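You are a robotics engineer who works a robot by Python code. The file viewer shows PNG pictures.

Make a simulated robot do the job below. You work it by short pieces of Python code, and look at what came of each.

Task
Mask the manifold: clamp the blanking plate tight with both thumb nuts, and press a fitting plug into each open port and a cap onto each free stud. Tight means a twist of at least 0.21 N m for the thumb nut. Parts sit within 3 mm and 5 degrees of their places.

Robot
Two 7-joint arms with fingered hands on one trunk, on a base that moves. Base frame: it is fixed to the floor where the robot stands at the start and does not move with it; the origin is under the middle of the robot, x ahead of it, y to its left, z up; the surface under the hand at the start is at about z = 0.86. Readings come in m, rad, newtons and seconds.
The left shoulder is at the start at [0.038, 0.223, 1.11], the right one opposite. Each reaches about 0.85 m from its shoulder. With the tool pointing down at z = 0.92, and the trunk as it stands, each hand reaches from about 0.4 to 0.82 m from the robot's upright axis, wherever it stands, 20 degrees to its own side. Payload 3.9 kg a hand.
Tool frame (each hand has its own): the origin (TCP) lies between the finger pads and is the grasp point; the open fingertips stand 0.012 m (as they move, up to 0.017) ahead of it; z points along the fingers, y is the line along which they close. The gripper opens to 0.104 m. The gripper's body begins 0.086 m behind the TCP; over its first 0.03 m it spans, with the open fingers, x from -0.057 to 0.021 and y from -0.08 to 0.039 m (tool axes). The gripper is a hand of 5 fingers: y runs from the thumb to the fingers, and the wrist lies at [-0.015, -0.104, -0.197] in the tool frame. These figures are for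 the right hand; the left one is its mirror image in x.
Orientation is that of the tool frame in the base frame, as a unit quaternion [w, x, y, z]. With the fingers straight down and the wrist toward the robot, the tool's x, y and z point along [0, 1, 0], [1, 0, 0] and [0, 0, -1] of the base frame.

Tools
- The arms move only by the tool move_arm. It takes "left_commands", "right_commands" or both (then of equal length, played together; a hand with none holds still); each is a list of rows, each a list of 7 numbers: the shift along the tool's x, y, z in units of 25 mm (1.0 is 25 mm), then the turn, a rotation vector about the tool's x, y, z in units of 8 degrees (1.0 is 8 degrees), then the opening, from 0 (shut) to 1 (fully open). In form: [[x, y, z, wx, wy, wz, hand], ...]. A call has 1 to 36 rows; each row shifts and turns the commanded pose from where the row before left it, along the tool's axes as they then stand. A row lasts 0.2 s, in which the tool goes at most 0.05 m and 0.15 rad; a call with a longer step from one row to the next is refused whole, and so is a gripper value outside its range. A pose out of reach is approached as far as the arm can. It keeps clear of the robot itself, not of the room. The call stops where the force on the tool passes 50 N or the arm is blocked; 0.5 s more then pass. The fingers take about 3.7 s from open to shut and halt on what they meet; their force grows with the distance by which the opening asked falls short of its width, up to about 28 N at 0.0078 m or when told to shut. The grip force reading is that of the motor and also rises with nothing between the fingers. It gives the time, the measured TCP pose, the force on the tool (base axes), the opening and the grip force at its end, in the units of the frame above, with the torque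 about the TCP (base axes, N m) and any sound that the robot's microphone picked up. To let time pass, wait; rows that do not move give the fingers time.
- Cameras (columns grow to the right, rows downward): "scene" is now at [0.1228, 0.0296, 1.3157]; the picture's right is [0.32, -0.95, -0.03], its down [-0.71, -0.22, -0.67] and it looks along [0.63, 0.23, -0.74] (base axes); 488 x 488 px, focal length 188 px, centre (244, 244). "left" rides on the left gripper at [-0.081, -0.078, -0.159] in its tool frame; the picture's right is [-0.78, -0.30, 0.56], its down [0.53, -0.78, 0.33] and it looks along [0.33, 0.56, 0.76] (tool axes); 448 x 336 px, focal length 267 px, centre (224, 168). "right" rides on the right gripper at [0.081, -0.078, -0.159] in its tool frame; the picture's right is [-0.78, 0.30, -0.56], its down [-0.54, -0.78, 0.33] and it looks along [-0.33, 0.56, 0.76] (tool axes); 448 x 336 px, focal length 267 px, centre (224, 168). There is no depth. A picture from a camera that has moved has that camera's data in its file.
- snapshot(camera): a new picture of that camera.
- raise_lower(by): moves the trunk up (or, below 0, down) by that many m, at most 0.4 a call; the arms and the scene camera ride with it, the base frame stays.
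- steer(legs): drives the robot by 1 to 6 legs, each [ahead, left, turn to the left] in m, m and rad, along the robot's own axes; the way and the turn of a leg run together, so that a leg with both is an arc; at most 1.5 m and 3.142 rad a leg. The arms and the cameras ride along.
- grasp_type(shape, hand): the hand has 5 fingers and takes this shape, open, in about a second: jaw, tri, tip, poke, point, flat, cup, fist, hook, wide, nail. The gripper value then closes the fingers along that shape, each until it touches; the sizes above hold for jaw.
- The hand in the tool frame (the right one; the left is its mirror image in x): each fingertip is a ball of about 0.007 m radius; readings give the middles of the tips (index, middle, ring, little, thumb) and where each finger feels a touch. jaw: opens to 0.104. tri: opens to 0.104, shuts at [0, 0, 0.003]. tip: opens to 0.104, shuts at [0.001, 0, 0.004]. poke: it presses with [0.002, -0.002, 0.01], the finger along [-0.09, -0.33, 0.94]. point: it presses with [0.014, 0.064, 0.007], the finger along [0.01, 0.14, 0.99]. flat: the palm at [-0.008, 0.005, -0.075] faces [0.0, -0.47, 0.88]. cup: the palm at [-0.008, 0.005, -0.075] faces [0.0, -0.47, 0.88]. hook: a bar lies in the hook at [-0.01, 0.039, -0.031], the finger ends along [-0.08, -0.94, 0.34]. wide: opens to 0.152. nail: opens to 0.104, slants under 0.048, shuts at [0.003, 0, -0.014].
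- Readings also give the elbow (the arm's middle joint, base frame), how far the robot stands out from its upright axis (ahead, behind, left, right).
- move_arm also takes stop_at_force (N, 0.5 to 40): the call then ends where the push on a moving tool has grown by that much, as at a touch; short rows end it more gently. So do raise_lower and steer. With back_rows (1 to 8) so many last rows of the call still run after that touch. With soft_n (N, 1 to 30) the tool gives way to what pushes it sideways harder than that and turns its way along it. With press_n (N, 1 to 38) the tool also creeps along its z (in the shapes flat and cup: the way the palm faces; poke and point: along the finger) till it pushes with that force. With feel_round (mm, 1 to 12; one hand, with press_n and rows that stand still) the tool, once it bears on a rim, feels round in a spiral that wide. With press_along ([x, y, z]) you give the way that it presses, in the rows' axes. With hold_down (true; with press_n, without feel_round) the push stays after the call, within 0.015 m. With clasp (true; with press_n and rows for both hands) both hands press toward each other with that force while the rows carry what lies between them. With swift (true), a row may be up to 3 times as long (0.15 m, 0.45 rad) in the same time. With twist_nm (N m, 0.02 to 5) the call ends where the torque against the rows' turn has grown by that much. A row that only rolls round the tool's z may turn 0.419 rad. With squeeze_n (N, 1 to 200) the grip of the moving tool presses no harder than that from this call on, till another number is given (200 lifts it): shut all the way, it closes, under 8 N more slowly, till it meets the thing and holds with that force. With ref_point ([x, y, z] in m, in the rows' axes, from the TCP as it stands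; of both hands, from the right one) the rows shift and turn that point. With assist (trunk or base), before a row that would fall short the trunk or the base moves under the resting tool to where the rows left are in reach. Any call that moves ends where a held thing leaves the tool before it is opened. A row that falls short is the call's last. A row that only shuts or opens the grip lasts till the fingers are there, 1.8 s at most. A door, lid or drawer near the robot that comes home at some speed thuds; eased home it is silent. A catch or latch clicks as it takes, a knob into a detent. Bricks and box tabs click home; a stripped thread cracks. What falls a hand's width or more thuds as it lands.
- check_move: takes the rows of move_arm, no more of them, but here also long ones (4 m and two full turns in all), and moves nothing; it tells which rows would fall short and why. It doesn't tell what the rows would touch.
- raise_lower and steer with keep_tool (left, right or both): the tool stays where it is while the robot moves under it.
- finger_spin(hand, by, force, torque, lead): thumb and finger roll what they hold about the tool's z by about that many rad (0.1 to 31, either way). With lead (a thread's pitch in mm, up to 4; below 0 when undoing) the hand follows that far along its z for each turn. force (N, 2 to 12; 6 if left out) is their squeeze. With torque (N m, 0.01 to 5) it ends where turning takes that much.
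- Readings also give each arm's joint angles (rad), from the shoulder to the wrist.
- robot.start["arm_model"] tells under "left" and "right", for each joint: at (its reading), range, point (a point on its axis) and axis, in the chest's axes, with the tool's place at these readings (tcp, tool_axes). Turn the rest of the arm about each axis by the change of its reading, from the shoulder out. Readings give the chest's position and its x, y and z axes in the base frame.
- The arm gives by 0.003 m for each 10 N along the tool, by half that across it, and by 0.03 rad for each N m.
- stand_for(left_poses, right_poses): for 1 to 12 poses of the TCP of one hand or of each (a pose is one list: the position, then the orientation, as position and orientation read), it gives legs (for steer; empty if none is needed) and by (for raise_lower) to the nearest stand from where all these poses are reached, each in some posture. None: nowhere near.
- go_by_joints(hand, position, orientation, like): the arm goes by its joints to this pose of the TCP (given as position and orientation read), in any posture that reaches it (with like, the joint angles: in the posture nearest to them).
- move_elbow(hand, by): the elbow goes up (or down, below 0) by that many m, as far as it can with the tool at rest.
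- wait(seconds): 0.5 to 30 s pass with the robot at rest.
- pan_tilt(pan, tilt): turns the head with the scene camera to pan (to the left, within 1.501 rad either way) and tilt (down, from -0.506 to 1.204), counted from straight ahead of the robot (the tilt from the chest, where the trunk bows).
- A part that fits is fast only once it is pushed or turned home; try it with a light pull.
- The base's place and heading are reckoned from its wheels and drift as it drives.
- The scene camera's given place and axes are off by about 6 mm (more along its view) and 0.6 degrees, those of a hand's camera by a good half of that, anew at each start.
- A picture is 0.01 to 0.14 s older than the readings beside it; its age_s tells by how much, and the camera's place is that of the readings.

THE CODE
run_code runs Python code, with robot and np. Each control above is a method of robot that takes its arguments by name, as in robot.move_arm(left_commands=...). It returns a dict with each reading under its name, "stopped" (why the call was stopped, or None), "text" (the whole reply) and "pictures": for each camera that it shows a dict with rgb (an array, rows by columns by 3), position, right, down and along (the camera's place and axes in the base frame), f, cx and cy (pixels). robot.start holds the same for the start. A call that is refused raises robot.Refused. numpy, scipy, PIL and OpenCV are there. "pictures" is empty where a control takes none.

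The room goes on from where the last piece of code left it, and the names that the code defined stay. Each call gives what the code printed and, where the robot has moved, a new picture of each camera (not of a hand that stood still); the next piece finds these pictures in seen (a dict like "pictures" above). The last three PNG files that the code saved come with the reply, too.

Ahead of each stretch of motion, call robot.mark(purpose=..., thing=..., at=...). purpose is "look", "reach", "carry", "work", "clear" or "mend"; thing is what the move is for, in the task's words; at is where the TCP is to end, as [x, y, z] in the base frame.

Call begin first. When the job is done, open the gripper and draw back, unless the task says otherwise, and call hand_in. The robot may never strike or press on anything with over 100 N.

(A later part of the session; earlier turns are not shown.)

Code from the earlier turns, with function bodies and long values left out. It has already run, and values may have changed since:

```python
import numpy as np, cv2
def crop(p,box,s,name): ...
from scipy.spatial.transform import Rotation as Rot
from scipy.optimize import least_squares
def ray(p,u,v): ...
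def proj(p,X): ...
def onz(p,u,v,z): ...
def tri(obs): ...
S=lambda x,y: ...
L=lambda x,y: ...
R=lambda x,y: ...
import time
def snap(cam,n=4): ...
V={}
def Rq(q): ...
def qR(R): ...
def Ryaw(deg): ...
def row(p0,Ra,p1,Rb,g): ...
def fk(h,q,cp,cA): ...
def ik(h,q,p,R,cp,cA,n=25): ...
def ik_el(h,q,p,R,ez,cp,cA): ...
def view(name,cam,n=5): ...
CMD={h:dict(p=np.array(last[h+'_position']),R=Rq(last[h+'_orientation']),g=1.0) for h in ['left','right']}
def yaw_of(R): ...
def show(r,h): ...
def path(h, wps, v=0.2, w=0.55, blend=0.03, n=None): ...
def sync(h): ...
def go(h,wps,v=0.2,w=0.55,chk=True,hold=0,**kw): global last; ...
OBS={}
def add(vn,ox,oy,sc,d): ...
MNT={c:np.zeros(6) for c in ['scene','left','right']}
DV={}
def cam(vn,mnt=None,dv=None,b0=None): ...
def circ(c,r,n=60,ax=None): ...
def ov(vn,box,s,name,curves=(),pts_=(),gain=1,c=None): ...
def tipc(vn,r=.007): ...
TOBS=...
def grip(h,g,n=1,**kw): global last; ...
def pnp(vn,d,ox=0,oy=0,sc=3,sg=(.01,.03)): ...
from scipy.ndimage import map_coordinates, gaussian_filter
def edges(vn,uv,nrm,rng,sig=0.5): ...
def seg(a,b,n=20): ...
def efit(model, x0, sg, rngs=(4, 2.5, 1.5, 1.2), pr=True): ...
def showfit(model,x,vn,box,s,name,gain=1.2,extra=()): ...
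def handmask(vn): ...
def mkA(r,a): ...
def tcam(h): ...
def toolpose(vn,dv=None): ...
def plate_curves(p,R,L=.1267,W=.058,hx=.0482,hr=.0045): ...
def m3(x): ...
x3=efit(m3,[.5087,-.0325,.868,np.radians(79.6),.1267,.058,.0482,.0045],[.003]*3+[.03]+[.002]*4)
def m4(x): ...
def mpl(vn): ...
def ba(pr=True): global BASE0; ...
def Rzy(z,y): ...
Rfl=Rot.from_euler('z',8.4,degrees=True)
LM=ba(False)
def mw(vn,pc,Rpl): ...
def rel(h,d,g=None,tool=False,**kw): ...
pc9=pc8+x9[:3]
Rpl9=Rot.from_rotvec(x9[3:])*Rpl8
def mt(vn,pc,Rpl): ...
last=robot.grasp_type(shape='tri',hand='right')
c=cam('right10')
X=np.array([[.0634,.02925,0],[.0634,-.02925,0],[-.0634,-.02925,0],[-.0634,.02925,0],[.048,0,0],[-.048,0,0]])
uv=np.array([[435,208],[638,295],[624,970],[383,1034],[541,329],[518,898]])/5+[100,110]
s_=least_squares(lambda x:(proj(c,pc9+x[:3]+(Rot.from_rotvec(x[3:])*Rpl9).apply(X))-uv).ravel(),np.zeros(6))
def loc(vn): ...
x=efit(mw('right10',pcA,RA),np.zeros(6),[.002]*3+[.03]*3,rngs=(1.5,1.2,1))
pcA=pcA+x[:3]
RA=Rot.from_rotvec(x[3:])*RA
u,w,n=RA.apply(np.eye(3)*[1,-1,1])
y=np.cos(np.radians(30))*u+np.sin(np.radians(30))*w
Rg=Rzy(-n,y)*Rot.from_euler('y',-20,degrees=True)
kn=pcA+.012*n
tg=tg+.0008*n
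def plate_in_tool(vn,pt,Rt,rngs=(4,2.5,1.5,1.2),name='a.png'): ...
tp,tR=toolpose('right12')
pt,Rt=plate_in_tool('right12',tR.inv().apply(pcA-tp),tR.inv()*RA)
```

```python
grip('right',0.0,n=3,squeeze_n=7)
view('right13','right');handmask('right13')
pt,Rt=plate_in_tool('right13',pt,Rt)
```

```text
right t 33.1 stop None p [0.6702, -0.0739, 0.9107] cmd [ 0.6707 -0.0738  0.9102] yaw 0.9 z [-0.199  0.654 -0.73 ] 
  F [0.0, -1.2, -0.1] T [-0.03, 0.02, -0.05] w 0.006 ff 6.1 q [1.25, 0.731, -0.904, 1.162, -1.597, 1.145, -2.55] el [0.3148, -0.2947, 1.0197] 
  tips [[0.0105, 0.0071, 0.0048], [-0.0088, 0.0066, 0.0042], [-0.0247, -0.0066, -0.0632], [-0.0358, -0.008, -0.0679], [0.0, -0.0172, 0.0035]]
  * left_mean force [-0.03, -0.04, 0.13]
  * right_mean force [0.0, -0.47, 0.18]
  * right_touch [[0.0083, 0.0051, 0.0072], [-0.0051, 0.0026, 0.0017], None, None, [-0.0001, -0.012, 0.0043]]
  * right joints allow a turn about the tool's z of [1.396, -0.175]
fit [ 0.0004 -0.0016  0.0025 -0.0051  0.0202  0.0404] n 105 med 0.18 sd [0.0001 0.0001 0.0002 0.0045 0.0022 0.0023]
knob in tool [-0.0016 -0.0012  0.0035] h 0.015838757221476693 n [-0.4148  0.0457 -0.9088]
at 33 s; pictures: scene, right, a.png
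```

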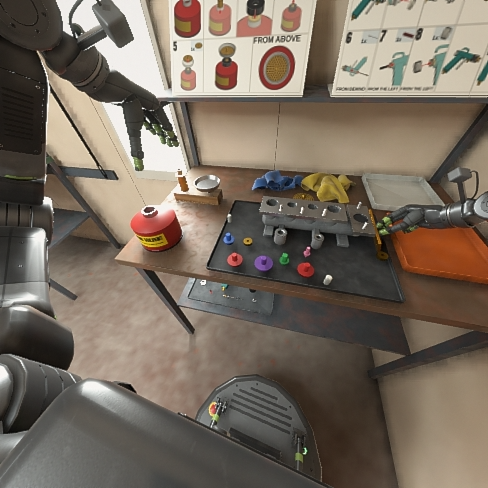

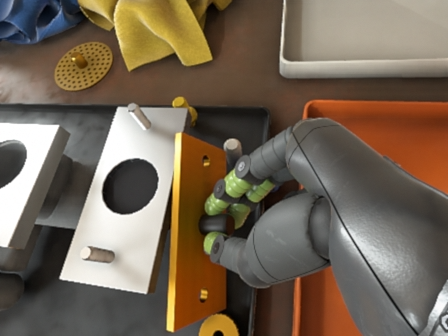

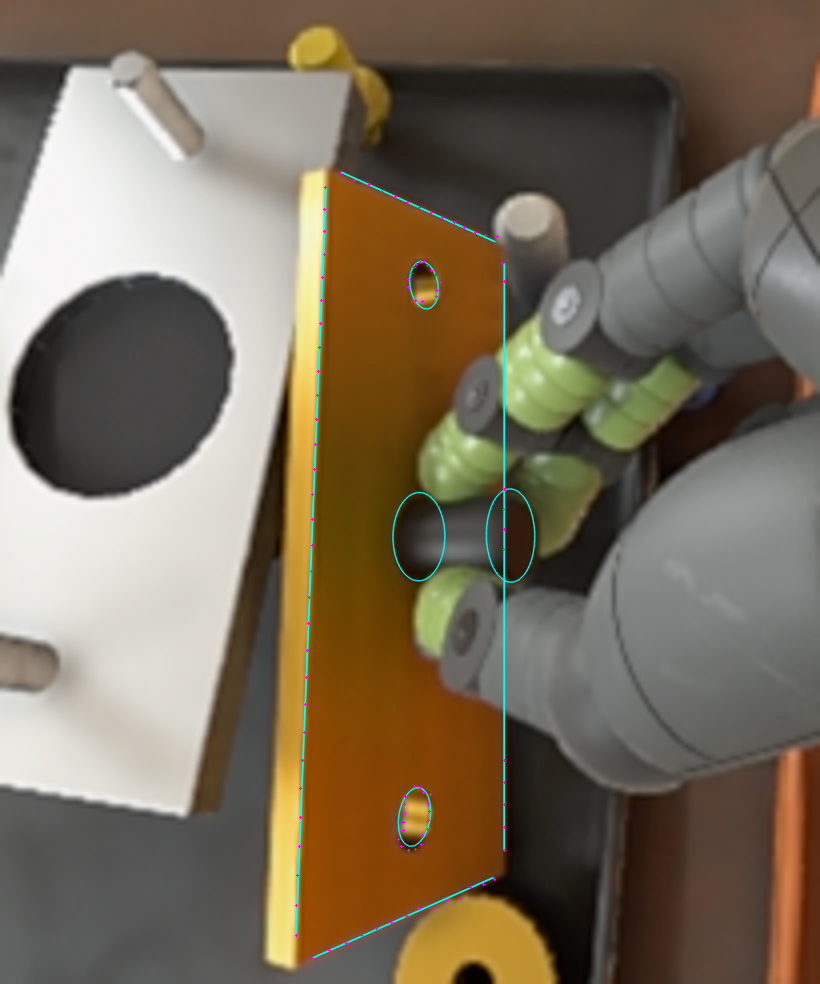

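```python
rel('right',[0,-.002,.008],v=0.02,hold=4)
view('right14','right');handmask('right14')
pt,Rt=plate_in_tool('right14',pt,Rt,rngs=(6,4,2.5,1.5,1.2))
```

```text
right t 34.8 stop None p [0.6712, -0.0764, 0.918] cmd [ 0.6707 -0.0758  0.9182] yaw 1.1 z [-0.198  0.652 -0.732] 
  F [-0.9, 0.1, -0.5] T [-0.01, 0.02, -0.02] w 0.0068 ff 7.0 q [1.264, 0.735, -0.901, 1.161, -1.593, 1.159, -2.552] el [0.3153, -0.2975, 1.0219] 
  tips [[0.0086, 0.0063, 0.0042], [-0.0088, 0.0066, 0.0042], [-0.0252, -0.0044, -0.0653], [-0.0375, -0.0052, -0.0703], [-0.0004, -0.0151, 0.0022]]
  * left_mean force [0.0, 0.02, -0.17]
  * right_mean force [-0.11, -0.34, -1.35]
  * right_touch [[0.0063, 0.0038, 0.0052], [-0.0057, 0.0035, 0.0023], None, None, [0.0001, -0.0105, 0.0032]]
  * right joints allow a turn about the tool's z of [1.396, -0.175]
fit [-0.0024  0.0006 -0.0002 -0.0152 -0.1371  0.0033] n 106 med 0.18 sd [0.0001 0.0001 0.0002 0.0047 0.0024 0.0019]
knob in tool [-0.0017 -0.0009  0.0035] h 0.01485710007451753 n [-0.2867  0.0304 -0.9575]
at 35 s; pictures: scene, right, a.png
```

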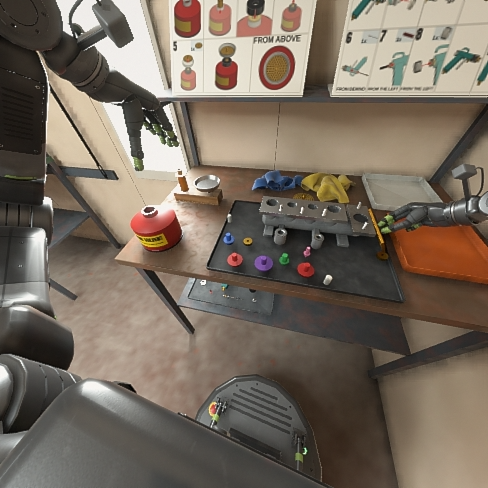

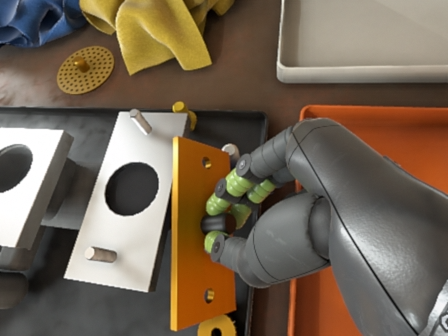

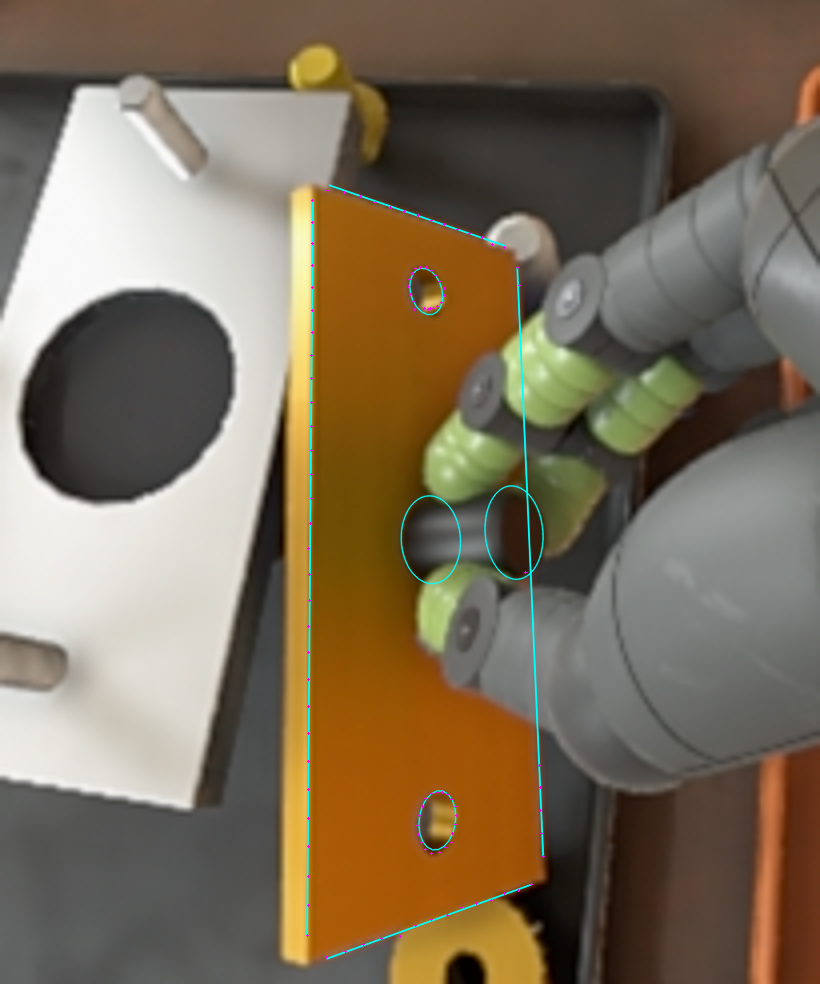

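```python
def slerp(Ra,Rb,t): return Rot.from_rotvec((Rb*Ra.inv()).as_rotvec()*t)*Ra
Rp=Rfl*Rt.inv();print(Rp.as_matrix().T)
Rc=CMD['right']['R']
robot.mark(purpose="mend",thing="blanking plate",at=[0.672,-0.08,0.968])
go('right',[([0.671,-0.080,0.936],slerp(Rc,Rp,.2),0),([0.672,-0.08,0.968],slerp(Rc,Rp,.75),0)],v=0.05,w=0.45)
view('right15','right');handmask('right15')
ov('right15',(100,90,305,336),4,'a.png');
```

```text
[[ 0.3292  0.8997 -0.2867]
 [ 0.9418 -0.3349  0.0304]
 [-0.0687 -0.28   -0.9575]]
right t 37.5 stop None p [0.6713, -0.079, 0.9675] cmd [ 0.672 -0.08   0.968] yaw -16.2 z [-0.084 -0.028 -0.996] 
  F [0.2, 0.2, -2.2] T [0.01, 0.01, -0.02] w 0.0067 ff 6.7 q [1.607, 0.588, -1.262, 1.344, -2.201, 1.564, -2.162] el [0.3605, -0.2498, 1.0975] 
  tips [[0.0086, 0.0063, 0.0042], [-0.0088, 0.0066, 0.0042], [-0.0252, -0.0044, -0.0653], [-0.0375, -0.0052, -0.0703], [-0.0004, -0.0151, 0.0022]]
  * right_touch [[0.0054, 0.0043, 0.0044], [-0.0053, 0.0032, 0.0016], None, None, [0.0, -0.0105, 0.0028]]
  * right joints allow a turn about the tool's z of [1.396, -0.698]
at 38 s; pictures: scene, right, a.png
```

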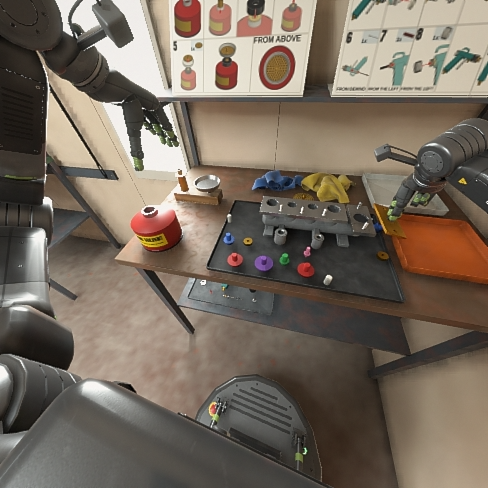

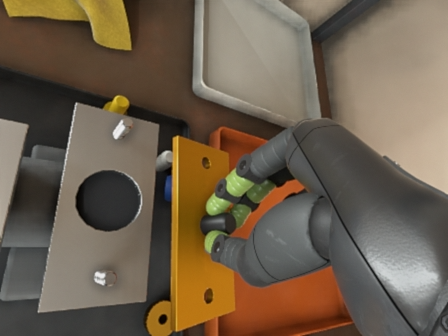

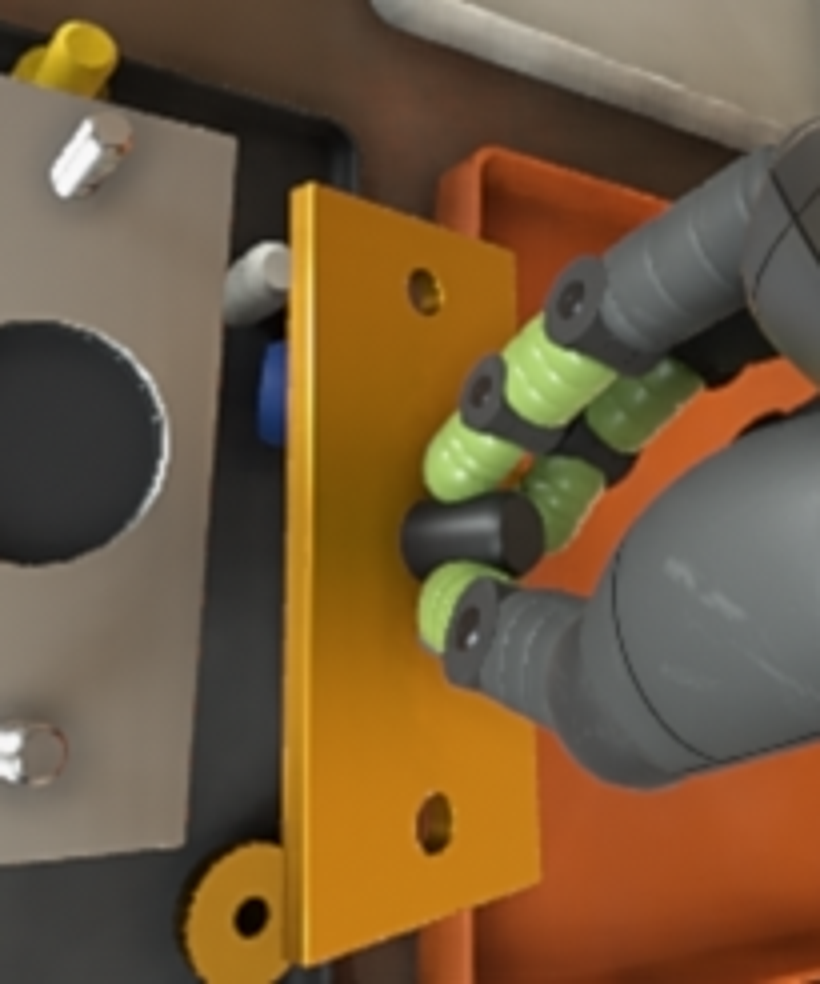

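```python
from scipy.ndimage import spline_filter
def edges(vn,uv,nrm,rng,sig=0.5):
    v=V[vn];im=v['f32']
    if 'sp' not in v: v['sp']=[spline_filter(gaussian_filter(im[...,k],sig),mode='nearest') for k in range(3)]
    ts=np.arange(-rng-1,rng+1.01,0.125);P=uv[:,None,:]+ts[None,:,None]*nrm[:,None,:]
    pr=np.stack([map_coordinates(v['sp'][k],[P[...,1]-.5,P[...,0]-.5],order=3,mode='nearest',prefilter=False) for k in range(3)],-1)
    g=np.linalg.norm(pr[:,8:]-pr[:,:-8],axis=-1);tt=ts[4:-4]
    loc_=np.zeros_like(g,bool);loc_[:,1:-1]=(g[:,1:-1]>=g[:,:-2])&(g[:,1:-1]>g[:,2:])
    sc=np.where(loc_,np.minimum(g,60)*np.exp(-.5*(tt/(rng*.7))**2),0);i=sc.argmax(1);gg=g[np.arange(len(i)),i]*(sc.max(1)>0)
    ok=(gg>7)&(uv[:,0]>2)&(uv[:,1]>2)&(uv[:,0]<im.shape[1]-2)&(uv[:,1]<im.shape[0]-2)
    return uv+tt[i][:,None]*nrm,ok
def cyl_sides(c,a,b,r,n=6):
    a=np.array(a);b=np.array(b);ax=(b-a)/np.linalg.norm(b-a);d=c['position']-a;d-=ax*(d@ax);D=np.linalg.norm(d);d/=D;e=np.cross(ax,d);s=min(r/D,.99)
    return [seg(a,b,n+2)[1:-1]+r*(d*s+k*e*np.sqrt(1-s*s)) for k in(1,-1)]
th0=np.radians(8.5);Rm0=Rot.from_euler('z',th0)
def tom(X): return Rm0.inv().apply(np.array(X)-[*LM['fl'][:2],0])
c1,c2,c3=cam('right1'),cam('right2'),cam('right3')
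T1=tri([(c1,92/4,60+460/4),(c2,309/3,64/3)])[0];T2=tri([(c1,309/4,60+548/4),(c2,440/3,206/3)])[0];T3=tri([(c1,495/4,60+626/4),(c2,564/3,336/3),(cam('right6'),53/3,812/3)])[0]
for k in ['p1','p2','p3','p4','s1','s2','cFR','cBR','cFL','cBL']: print(k,tom(LM[k]))
print(tom(T1),tom(T2),tom(T3))
MP=dict(x=LM['fl'][0],y=LM['fl'][1],th=th0,zf=.9326,fL=.065,fW=.030,fr=.020,zt=.957,xF=tom(LM['cFR'])[0],xB=tom(LM['cBR'])[0],yR=tom(LM['cFR'])[1],yL=tom(LM['cFL'])[1],px=0,
 y1=tom(LM['p1'])[1],y2=tom(LM['p2'])[1],y3=tom(LM['p3'])[1],y4=tom(LM['p4'])[1],r1=.0185,r2=.0145,r3=.0145,r4=.0185,
 s1x=tom(LM['s1'])[0],s1y=tom(LM['s1'])[1],s2x=tom(LM['s2'])[0],s2y=tom(LM['s2'])[1],zs=.9147,s1r=.0105,s2r=.0065,s1R=.0175,s2R=.0145,
 zfs=.9556,sr=.004,sx=.048,tx=tom(T3)[0],t1=tom(T1)[1],t2=tom(T2)[1],t3=tom(T3)[1],zts=T3[2],tr=.004)
def W(x,y,z,m=None):
    m=m or MP;c,s=np.cos(m['th']),np.sin(m['th']);return np.array([m['x']+c*x-s*y,m['y']+s*x+c*y,z])
def man_curves(m,c):
    w=lambda x,y,z:W(x,y,z,m);C=[]
    def rect(x0,x1,y0,y1,z):
        P=[w(x0,y0,z),w(x1,y0,z),w(x1,y1,z),w(x0,y1,z)]
        return [seg(P[i],P[(i+1)%4],int(np.linalg.norm(P[i]-P[(i+1)%4])/.005+.5) if 0 else n_)[1:-1] for i,n_ in zip(range(4),(18,24,18,24))]
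    C+=rect(-m['fL'],m['fL'],-m['fW'],m['fW'],m['zf'])+rect(m['xF'],m['xB'],m['yR'],m['yL'],m['zt'])
    C+=[circ(w(0,0,m['zf']),m['fr'],36)]+[circ(w(m['px'],m['y%d'%i],m['zt']),m['r%d'%i],32) for i in(1,2,3,4)]
    for s in('s1','s2'): C+=[circ(w(m[s+'x'],m[s+'y'],m['zs']),m[s+k],20) for k in 'rR']
    for x,y,z0,z1,r in [(m['sx'],0,m['zf'],m['zfs'],m['sr']),(-m['sx'],0,m['zf'],m['zfs'],m['sr'])]+[(m['tx'],m['t%d'%i],m['zt'],m['zts'],m['tr']) for i in(1,2,3)]:
        C+=cyl_sides(c,w(x,y,z0),w(x,y,z1),r)+[circ(w(x,y,z1),r,12)]
    return C
def addmask(vn,f):
    im=V[vn]['f32'];V[vn]['mask']=V[vn]['mask']|cv2.dilate(f(im[...,0],im[...,1],im[...,2]).astype(np.uint8),np.ones((7,7),np.uint8))
def colmask(vn):
    handmask(vn);V[vn]['hmask']=V[vn]['mask'].copy()
    addmask(vn,lambda r,g,b:(np.maximum(np.maximum(r,g),b)>50)&(np.minimum(np.minimum(r,g),b)<.5*np.maximum(np.maximum(r,g),b)))
def front(c,X): return (X-c['position'])@c['along']>.03
def gfit(vs,hands,rngs=(2.5,1.5,1.2),free=None):
    ks=list(MP) if free is None else free;nk=len(ks);nh=6*len(hands)
    for v in vs: colmask(v)
    def un(x): return {**MP,**dict(zip(ks,x[:nk]))},dict(zip(hands,x[nk:nk+nh].reshape(-1,6))),dict(zip(vs,x[nk+nh:].reshape(-1,6)))
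    x=np.r_[[MP[k] for k in ks],np.concatenate([MNT[h] for h in hands]+[[]]),np.concatenate([DV.get(v,np.zeros(6)) for v in vs])]
    x0=x.copy();x0[nk:]=0;sg=np.r_[[.02 if k=='th' else .003 for k in ks],([.003]*3+[.005]*3)*len(hands),([.0007]*3+[.0015]*3)*len(vs)]
    for rng in rngs:
        m,mn,dv=un(x);MNT.update(mn);E={};efit.E=[]
        for v in vs:
            c=cam(v,dv=dv[v]);ee=[]
            for X in man_curves(m,c):
                uv=proj(c,X);t=np.gradient(uv,axis=0);n=np.c_[t[:,1],-t[:,0]];n/=np.linalg.norm(n,axis=1)[:,None]+1e-12
                e,ok=edges(v,uv,n,rng);M=V[v]['mask'];ok&=front(c,X)&(M[np.clip(uv[:,1],0,335).astype(int),np.clip(uv[:,0],0,447).astype(int)]==0);ee.append((e,n,ok));efit.E.append((e,n,ok,v))
            e,n,ok=[np.concatenate(a) for a in zip(*ee)]
            X0=np.concatenate(man_curves(m,c))[ok];J=np.stack([(np.concatenate(man_curves({**m,k:m[k]+1e-5},c))[ok]-X0)/1e-5 for k in ks],-1) if nk else np.zeros((len(X0),3,0))
            E[v]=(e[ok],n[ok],X0,J)
        xl=x[:nk].copy()
        def ff(x):
            m,mn,dv=un(x);MNT.update(mn)
            r=np.concatenate([((proj(cam(v,dv=dv[v]),E[v][2]+E[v][3]@(x[:nk]-xl))-E[v][0])*E[v][1]).sum(1)/.4 for v in vs]);ff.r=r
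            t=np.concatenate([(proj(tcam(V[v]['cam']),p)-uv)/s for v,p,uv,s in TOBS])
            return np.r_[.5*np.sign(r)*np.sqrt(np.log1p(r*r)),t,(x-x0)/sg]
        s_=least_squares(ff,x,x_scale=sg,max_nfev=15);x=s_.x
    m,mn,dv=un(x);MP.update(m);MNT.update(mn);DV.update(dv)
    for v in vs: V[v]['mask']=V[v]['hmask']
    print('n',len(ff.r),'med',np.median(abs(ff.r))*.4,mn)
    for v in vs: print(v,len(E[v][0]),dv[v])
RV=['right1','right2','right3','right4','right6','right7','right9','right11','right13','right15']
t=time.time();gfit(RV,['right']);print(time.time()-t,{k:round(float(v),4) for k,v in MP.items()})
def showman(vn,box=(0,0,448,336),s=3,name='a.png',extra=()):
    c=cam(vn);return ov(vn,box,s,name,[X for X in man_curves(MP,c) if front(c,X).all()]+list(extra),gain=1.1)
showman('right15',(0,80,200,330),5,'a.png');showman('right2',(20,0,280,240),5,'b.png');
```

```text
p1 [0.0002 0.2701 0.9567]
p2 [0.0009 0.2082 0.9565]
p3 [0.0002 0.1461 0.9569]
p4 [-0.0001  0.0842  0.957 ]
s1 [-0.0866  0.2303  0.9149]
s2 [-0.0858  0.1204  0.9144]
cFR [-0.0509  0.0517  0.9563]
cBR [0.032  0.0512 0.9564]
cFL [-0.0481  0.3036  0.9515]
cBL [0.033  0.3043 0.9549]
[-0.0374  0.2382  0.9803] [-0.0372  0.1771  0.9785] [-0.0373  0.1153  0.978 ]
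n 2194 med 0.18391386202122964 {'right': array([-0.0019, -0.0004,  0.0022,  0.0051, -0.0049,  0.0019])}
right1 448 [-0.0001  0.0004 -0.0001 -0.0001  0.0002 -0.001 ]
right2 346 [ 0.0003 -0.0001  0.0003  0.0001  0.0001  0.0009]
right3 150 [-0.0005 -0.0002 -0.0002  0.0002 -0.0006 -0.0002]
right4 157 [ 0.0003 -0.0001  0.0003 -0.0003 -0.0003  0.0001]
right6 213 [ 0.0004  0.0003 -0.0002  0.0002  0.0004 -0.0005]
right7 178 [-0.     -0.      0.0003 -0.0001  0.0002  0.0004]
right9 180 [ 0.0008 -0.0002 -0.0004  0.0005  0.0003  0.0003]
right11 196 [-0.0002 -0.0001 -0.0003  0.     -0.0001  0.0002]
right13 174 [-0.      0.0004  0.0008 -0.0001  0.0002 -0.0005]
right15 152 [-0.0003 -0.0004 -0.0002  0.     -0.0003  0.0005]
4.920397996902466 {'x': 0.6747, 'y': -0.0066, 'th': 0.1514, 'zf': 0.9333, 'fL': 0.0655, 'fW': 0.0303, 'fr': 0.0207, 'zt': 0.9575, 'xF': -0.0514, 'xB': 0.0323, 'yR': 0.0512, 'yL': 0.3036, 'px': 0.0003, 'y1': 0.2709, 'y2': 0.209, 'y3': 0.1469, 'y4': 0.0845, 'r1': 0.0187, 'r2': 0.0141, 'r3': 0.0139, 'r4': 0.0189, 's1x': -0.0863, 's1y': 0.2307, 's2x': -0.0867, 's2y': 0.1204, 'zs': 0.9154, 's1r': 0.0093, 's2r': 0.006, 's1R': 0.0171, 's2R': 0.0144, 'zfs': 0.9563, 'sr': 0.0039, 'sx': 0.0483, 'tx': -0.0369, 't1': 0.2395, 't2': 0.1775, 't3': 0.1153, 'zts': 0.9783, 'tr': 0.0041}
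at 38 s; pictures: a.png, b.png
```

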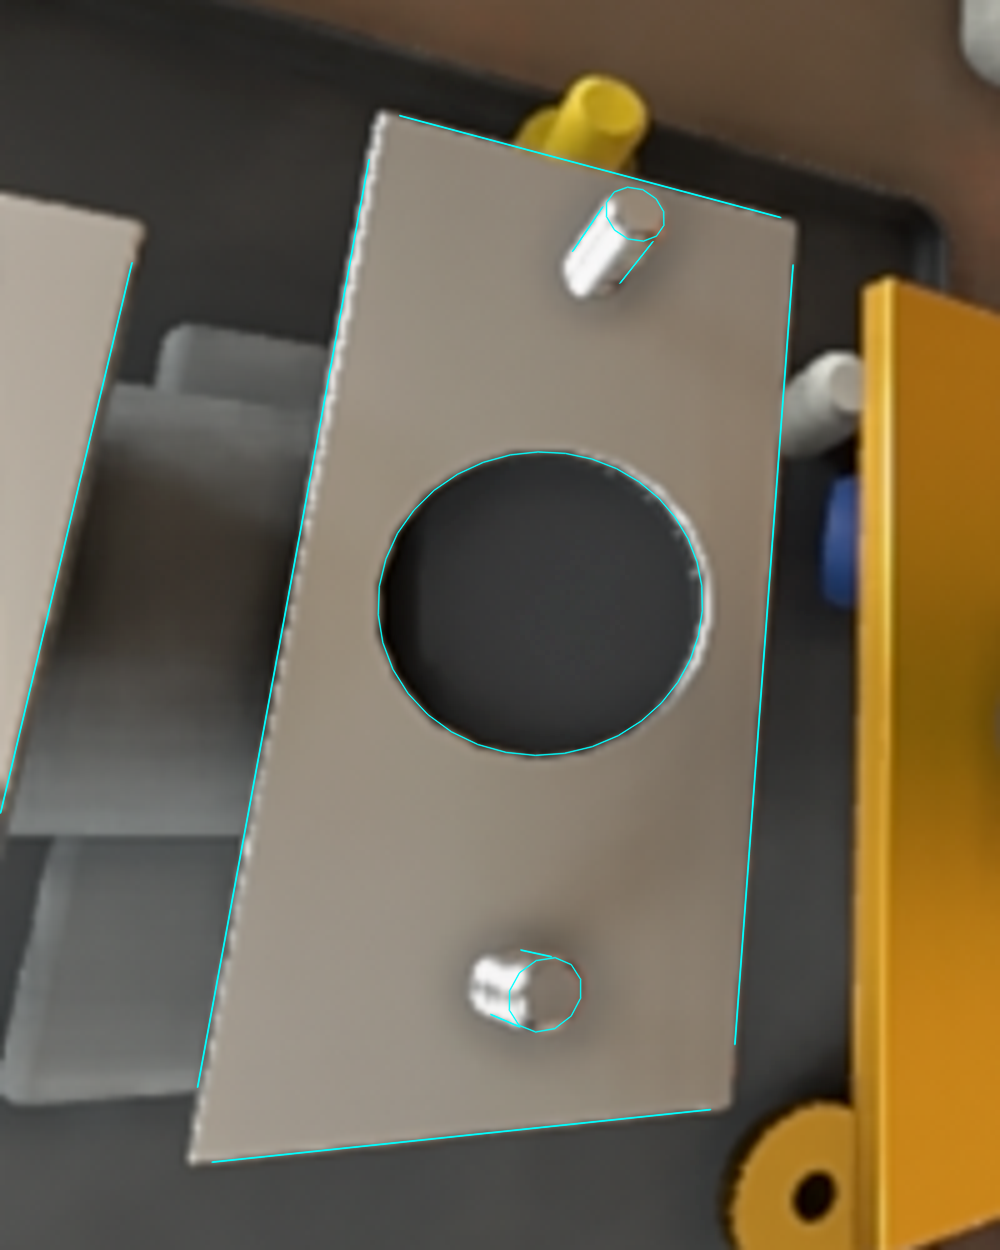

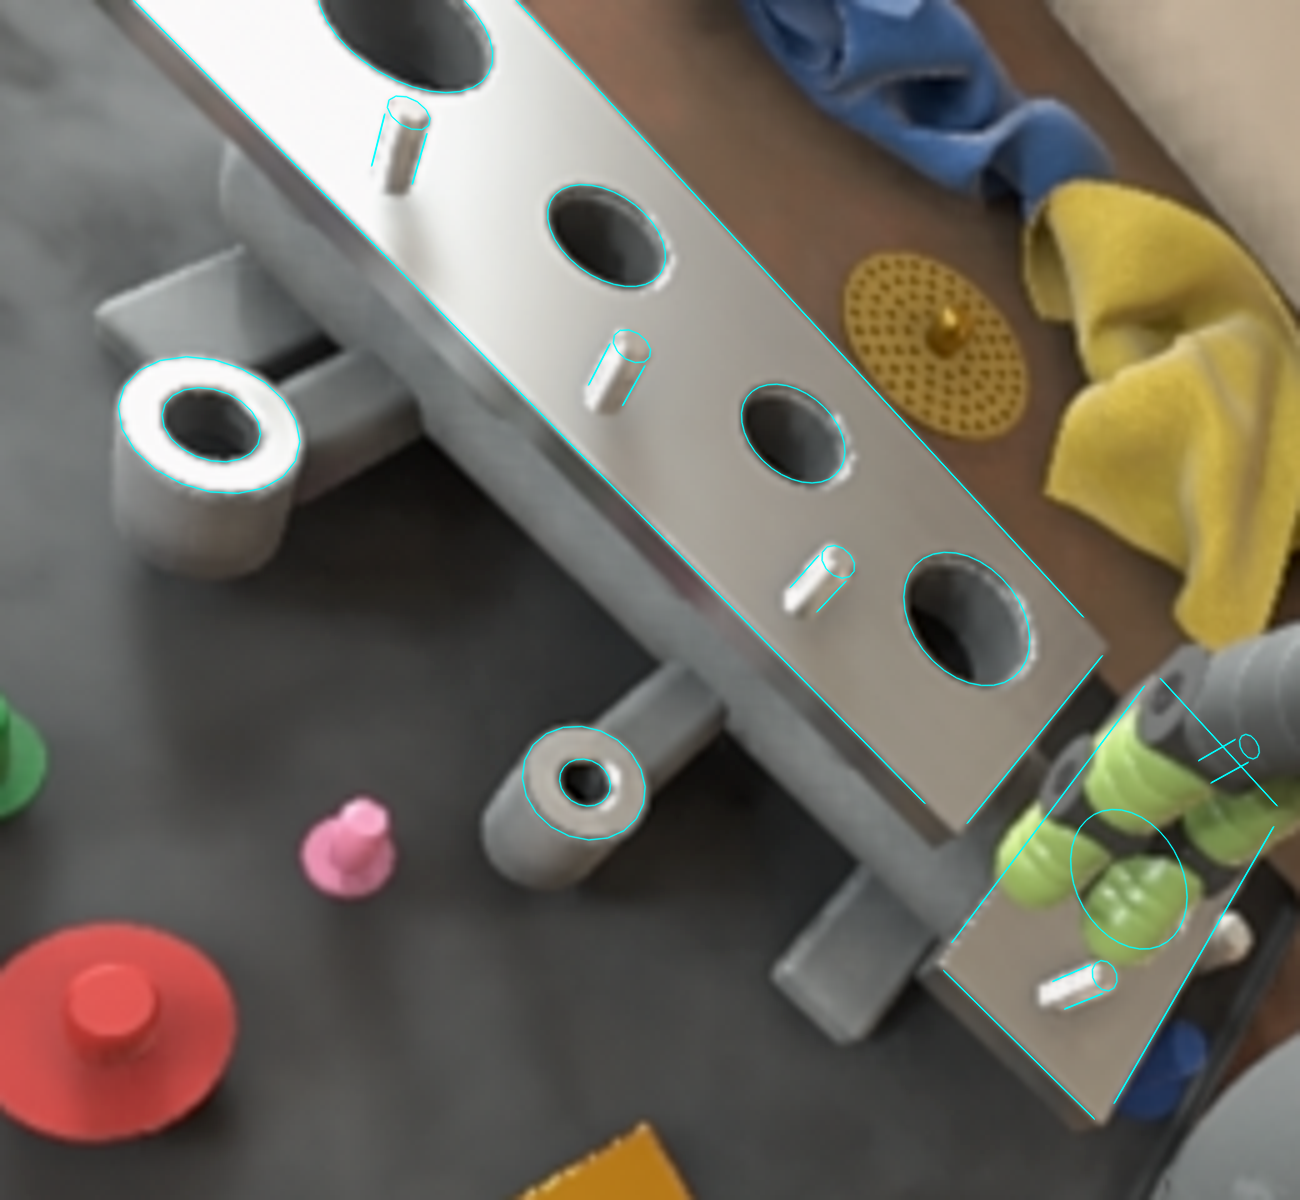

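```python
x3=efit(m3,x3,[.003]*3+[.03]+[.002]*4);x3[7]=.0047
pt,Rt=plate_in_tool('right15',pt,Rt)
CMD['right']['p']=.5*(CMD['right']['p']+toolpose('right15')[0])
Rfl=Rot.from_euler('z',MP['th']);Rp=Rfl*Rt.inv()
tg=W(0,0,MP['zfs']+.0045+.007)-Rp.apply(pt);print(tg)
robot.mark(purpose="carry",thing="blanking plate",at=list(tg-[0,0,.03]))
go('right',[([0.672,-0.075,0.992],Rp,0),(tg+[0,-.015,.008],Rp,0),(tg,Rp,0)],v=0.06,w=0.4)
def look(vn,h):
    view(vn,h);gfit([vn],[],rngs=(3,1.5,1.2),free=[]);return toolpose(vn)
tp,tR=look('right16','right');pt,Rt=plate_in_tool('right16',pt,Rt)
def plate_err():
    p=tp+tR.apply(pt);R=tR*Rt;print('plate',p-W(0,0,0),'rot',np.degrees((R*Rfl.inv()).as_rotvec()));return p,R
plate_err();showman('right16',name='b.png');
```

```text
fit [ 0.5078 -0.0325  0.8709  1.393   0.1266  0.0583  0.048   0.0042] n 228 med 0.07 sd [0.0001 0.0001 0.0002 0.0008 0.0002 0.0001 0.0001 0.    ]
fit [ 0.0007 -0.0013 -0.0017  0.0135  0.019  -0.006 ] n 105 med 0.19 sd [0.0001 0.0001 0.0001 0.004  0.0025 0.002 ]
knob in tool [-0.0007 -0.002   0.0035] h 0.01320431532417441 n [-0.3047  0.045  -0.9514]
[ 0.677  -0.0055  0.9842]
right t 40.3 stop None p [0.6779, -0.006, 0.9842] cmd [ 0.677  -0.0055  0.9842] yaw -19.2 z [-0.064 -0.299 -0.952] 
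  F [0.4, -0.2, -0.8] T [-0.01, 0.0, 0.0] w 0.0067 ff 7.1 q [1.705, 0.288, -1.424, 1.185, -2.353, 1.737, -2.087] el [0.3927, -0.1576, 1.1257] 
  tips [[0.0086, 0.0063, 0.0042], [-0.0086, 0.0075, 0.0046], [-0.0252, -0.0044, -0.0653], [-0.0375, -0.0052, -0.0703], [-0.0004, -0.0151, 0.0022]]
  * right_touch [[0.0058, 0.0051, 0.0053], [-0.0052, 0.0033, 0.0026], None, None, [-0.0013, -0.0118, 0.0034]]
  * right joints allow a turn about the tool's z of [0.873, -0.873]
n 102 med 0.19177606909331685 {}
right16 102 [-0.0006 -0.0003 -0.0002 -0.0001 -0.0003  0.0006]
fit [-0.0006 -0.0001  0.0003 -0.0113  0.0006 -0.0154] n 105 med 0.21 sd [0.0001 0.0001 0.0001 0.0042 0.0028 0.002 ]
knob in tool [-0.0015 -0.0022  0.0035] h 0.01352437688923398 n [-0.3046  0.039  -0.9517]
plate [0.0004 0.0001 0.9664] rot [ 0.0636 -0.1735  1.3932]
at 40 s; pictures: scene, right, a.png, b.png
```

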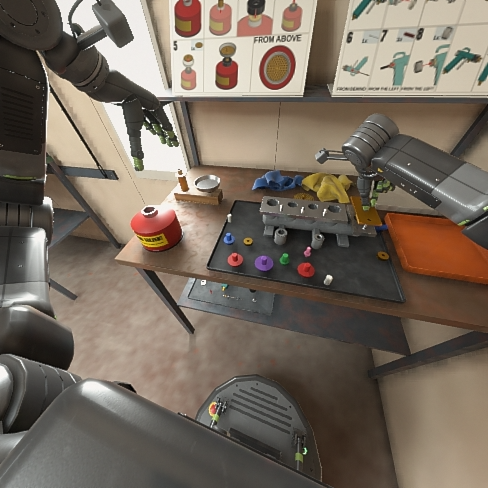

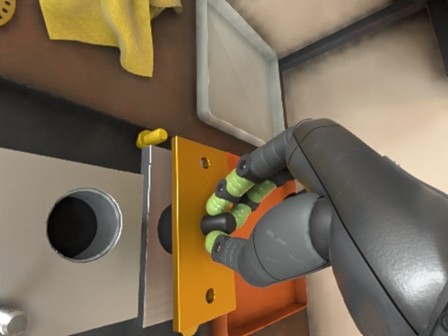

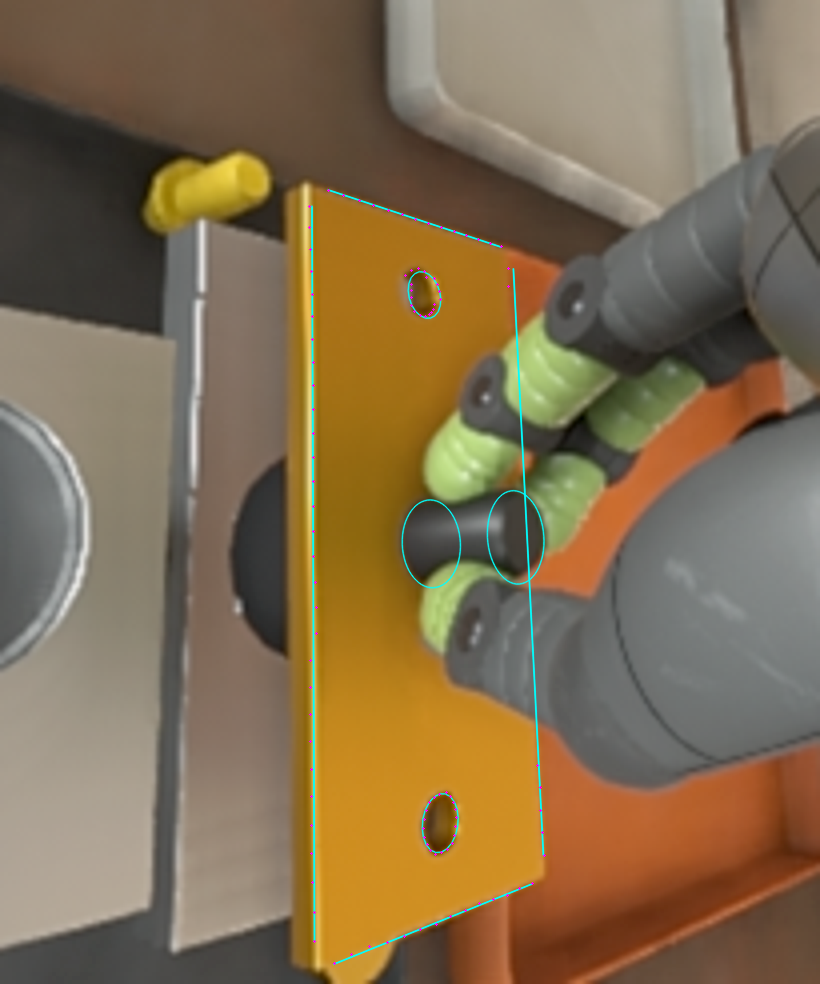

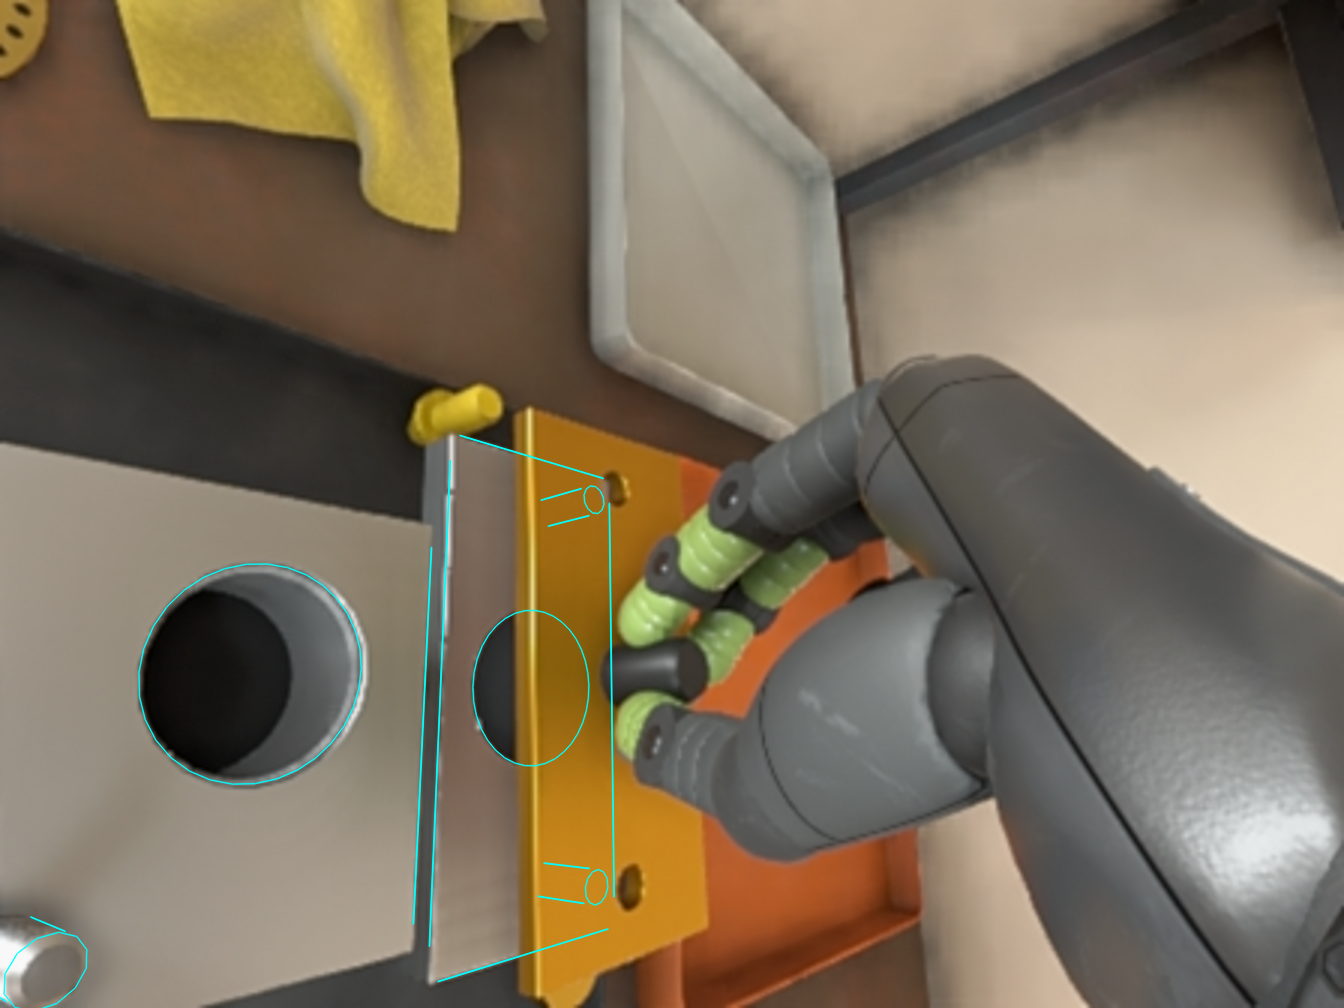

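```python
def adj(h,d,rv=(0,0,0),piv=None):
    # commanded pose after shifting by d and turning (deg, base axes) about piv
    dR=Rot.from_rotvec(np.radians(rv));p=CMD[h]['p'];piv=p if piv is None else np.array(piv)
    return piv+dR.apply(p-piv)+d,dR*CMD[h]['R']
p,R=adj('right',np.array([-.0003,0,-.002]),(0,0,-1.4),tp+tR.apply(pt))
go('right',[(p,R,0),(p-[0,0,.010],R,0)],v=0.012,w=0.1,stop_at_force=2.0,hold=2)
tp,tR=look('right17','right');pt,Rt=plate_in_tool('right17',pt,Rt);plate_err();
```

```text
right t 42.2 stop None p [0.6769, -0.0052, 0.9713] cmd [ 0.6768 -0.0056  0.9722] yaw -20.8 z [-0.071 -0.298 -0.952] 
  F [0.1, -0.2, -1.1] T [0.0, 0.0, 0.02] w 0.0067 ff 7.4 q [1.689, 0.278, -1.435, 1.173, -2.361, 1.74, -2.056] el [0.3942, -0.1548, 1.1203] 
  tips [[0.0086, 0.0063, 0.0042], [-0.0086, 0.0075, 0.0046], [-0.0252, -0.0044, -0.0653], [-0.0375, -0.0052, -0.0703], [-0.002, -0.0164, 0.0036]]
  * left_mean force [-0.3, -0.18, 0.22]
  * right_mean force [-0.18, -0.25, -1.35]
  * right_touch [[0.006, 0.0038, 0.0053], [-0.0058, 0.0032, 0.0013], None, None, [-0.0005, -0.0106, 0.0035]]
  * right joints allow a turn about the tool's z of [0.873, -0.873]
n 84 med 0.20658223379718246 {}
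right17 84 [-0.0011 -0.0004 -0.     -0.     -0.0003  0.0004]
fit [ 0.0002 -0.0001 -0.0002 -0.0014 -0.005  -0.0037] n 99 med 0.22 sd [0.0001 0.0001 0.0001 0.0041 0.0026 0.0021]
knob in tool [-0.0011 -0.0023  0.0035] h 0.013304932804397762 n [-0.2997  0.0388 -0.9532]
plate [-0.0002  0.0007  0.9548] rot [-0.2896 -0.0827 -0.1396]
at 42 s; pictures: scene, right, a.png
```

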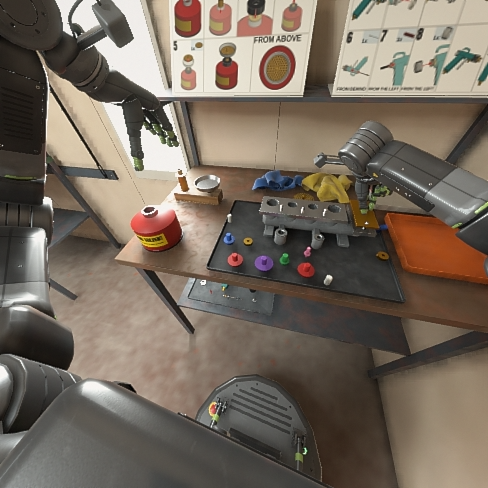

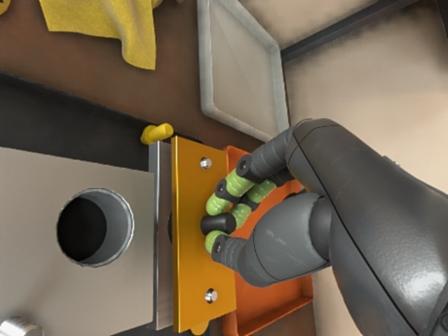

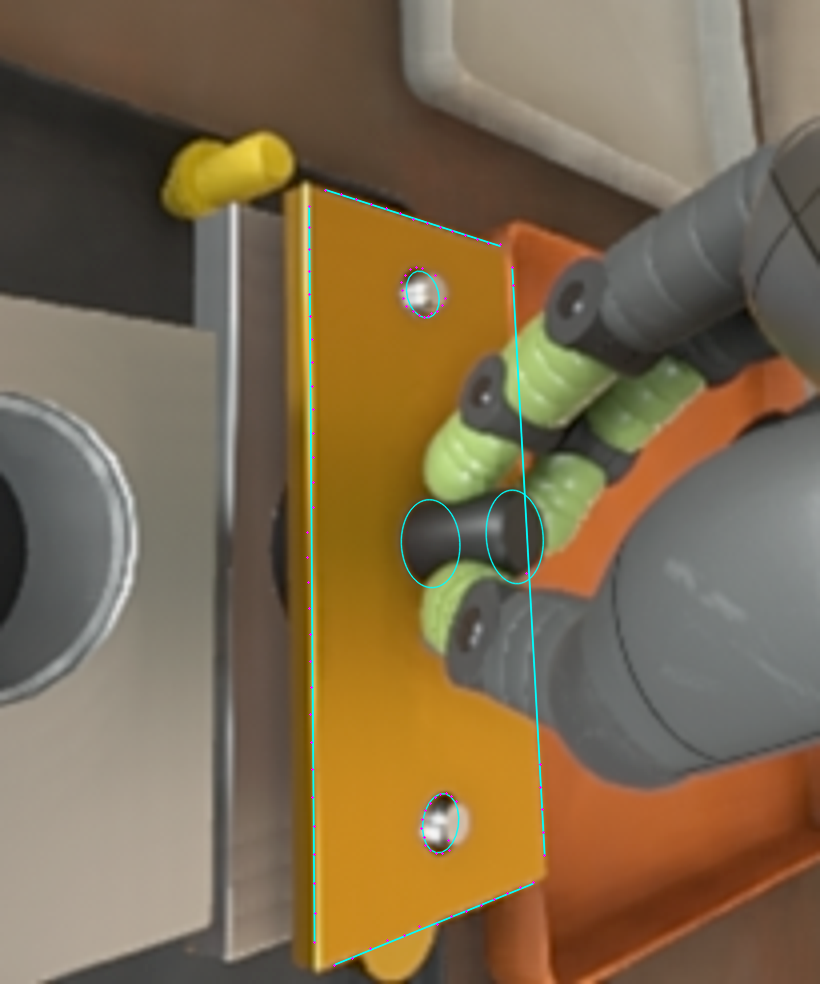

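```python
rel('right',[0,-.0004,-.019],v=0.02,stop_at_force=2.5)
tp,tR=look('right18','right');pt,Rt=plate_in_tool('right18',pt,Rt);plate_err();
```

```text
right t 44.3 stop stopped in row 7 (right hand): the force on the tool changed by as much as was asked; the commanded pose now lies on the row's line, as far along as the tool got p [0.6752, -0.0081, 0.9566] cmd [ 0.6768 -0.006   0.9532] yaw -20.7 z [-0.071 -0.298 -0.952] 
  F [-0.4, 0.5, 1.0] T [-0.03, -0.02, -0.03] w 0.0068 ff 6.7 q [1.656, 0.284, -1.426, 1.183, -2.388, 1.731, -2.047] el [0.3927, -0.1533, 1.1085] 
  tips [[0.0086, 0.0063, 0.0042], [-0.0086, 0.0075, 0.0046], [-0.0252, -0.0044, -0.0653], [-0.0375, -0.0052, -0.0703], [-0.002, -0.0164, 0.0036]]
  * right_touch [[0.0058, 0.0042, 0.005], [-0.0062, 0.0032, 0.0022], None, None, [-0.0011, -0.0109, 0.0027]]
  * right joints allow a turn about the tool's z of [0.873, -0.873]
  * stopped in row 7 (right hand) the force on the tool changed by as much as was asked; the commanded pose now lies on the row's line, as far along as the tool got
n 49 med 0.25927112946164965 {}
right18 49 [-0.0003 -0.0011  0.0001  0.0007 -0.0002  0.0005]
fit [-0.0003 -0.0001 -0.0004 -0.0134  0.0066 -0.0028] n 96 med 0.18 sd [0.0001 0.0001 0.0001 0.0042 0.0024 0.002 ]
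knob in tool [-0.0013 -0.0026  0.0035] h 0.01290736356855439 n [-0.3059  0.0268 -0.9517]
plate [-0.0011 -0.0001  0.9405] rot [-0.2629 -0.8607  0.3684]
at 44 s; pictures: scene, right, a.png
```

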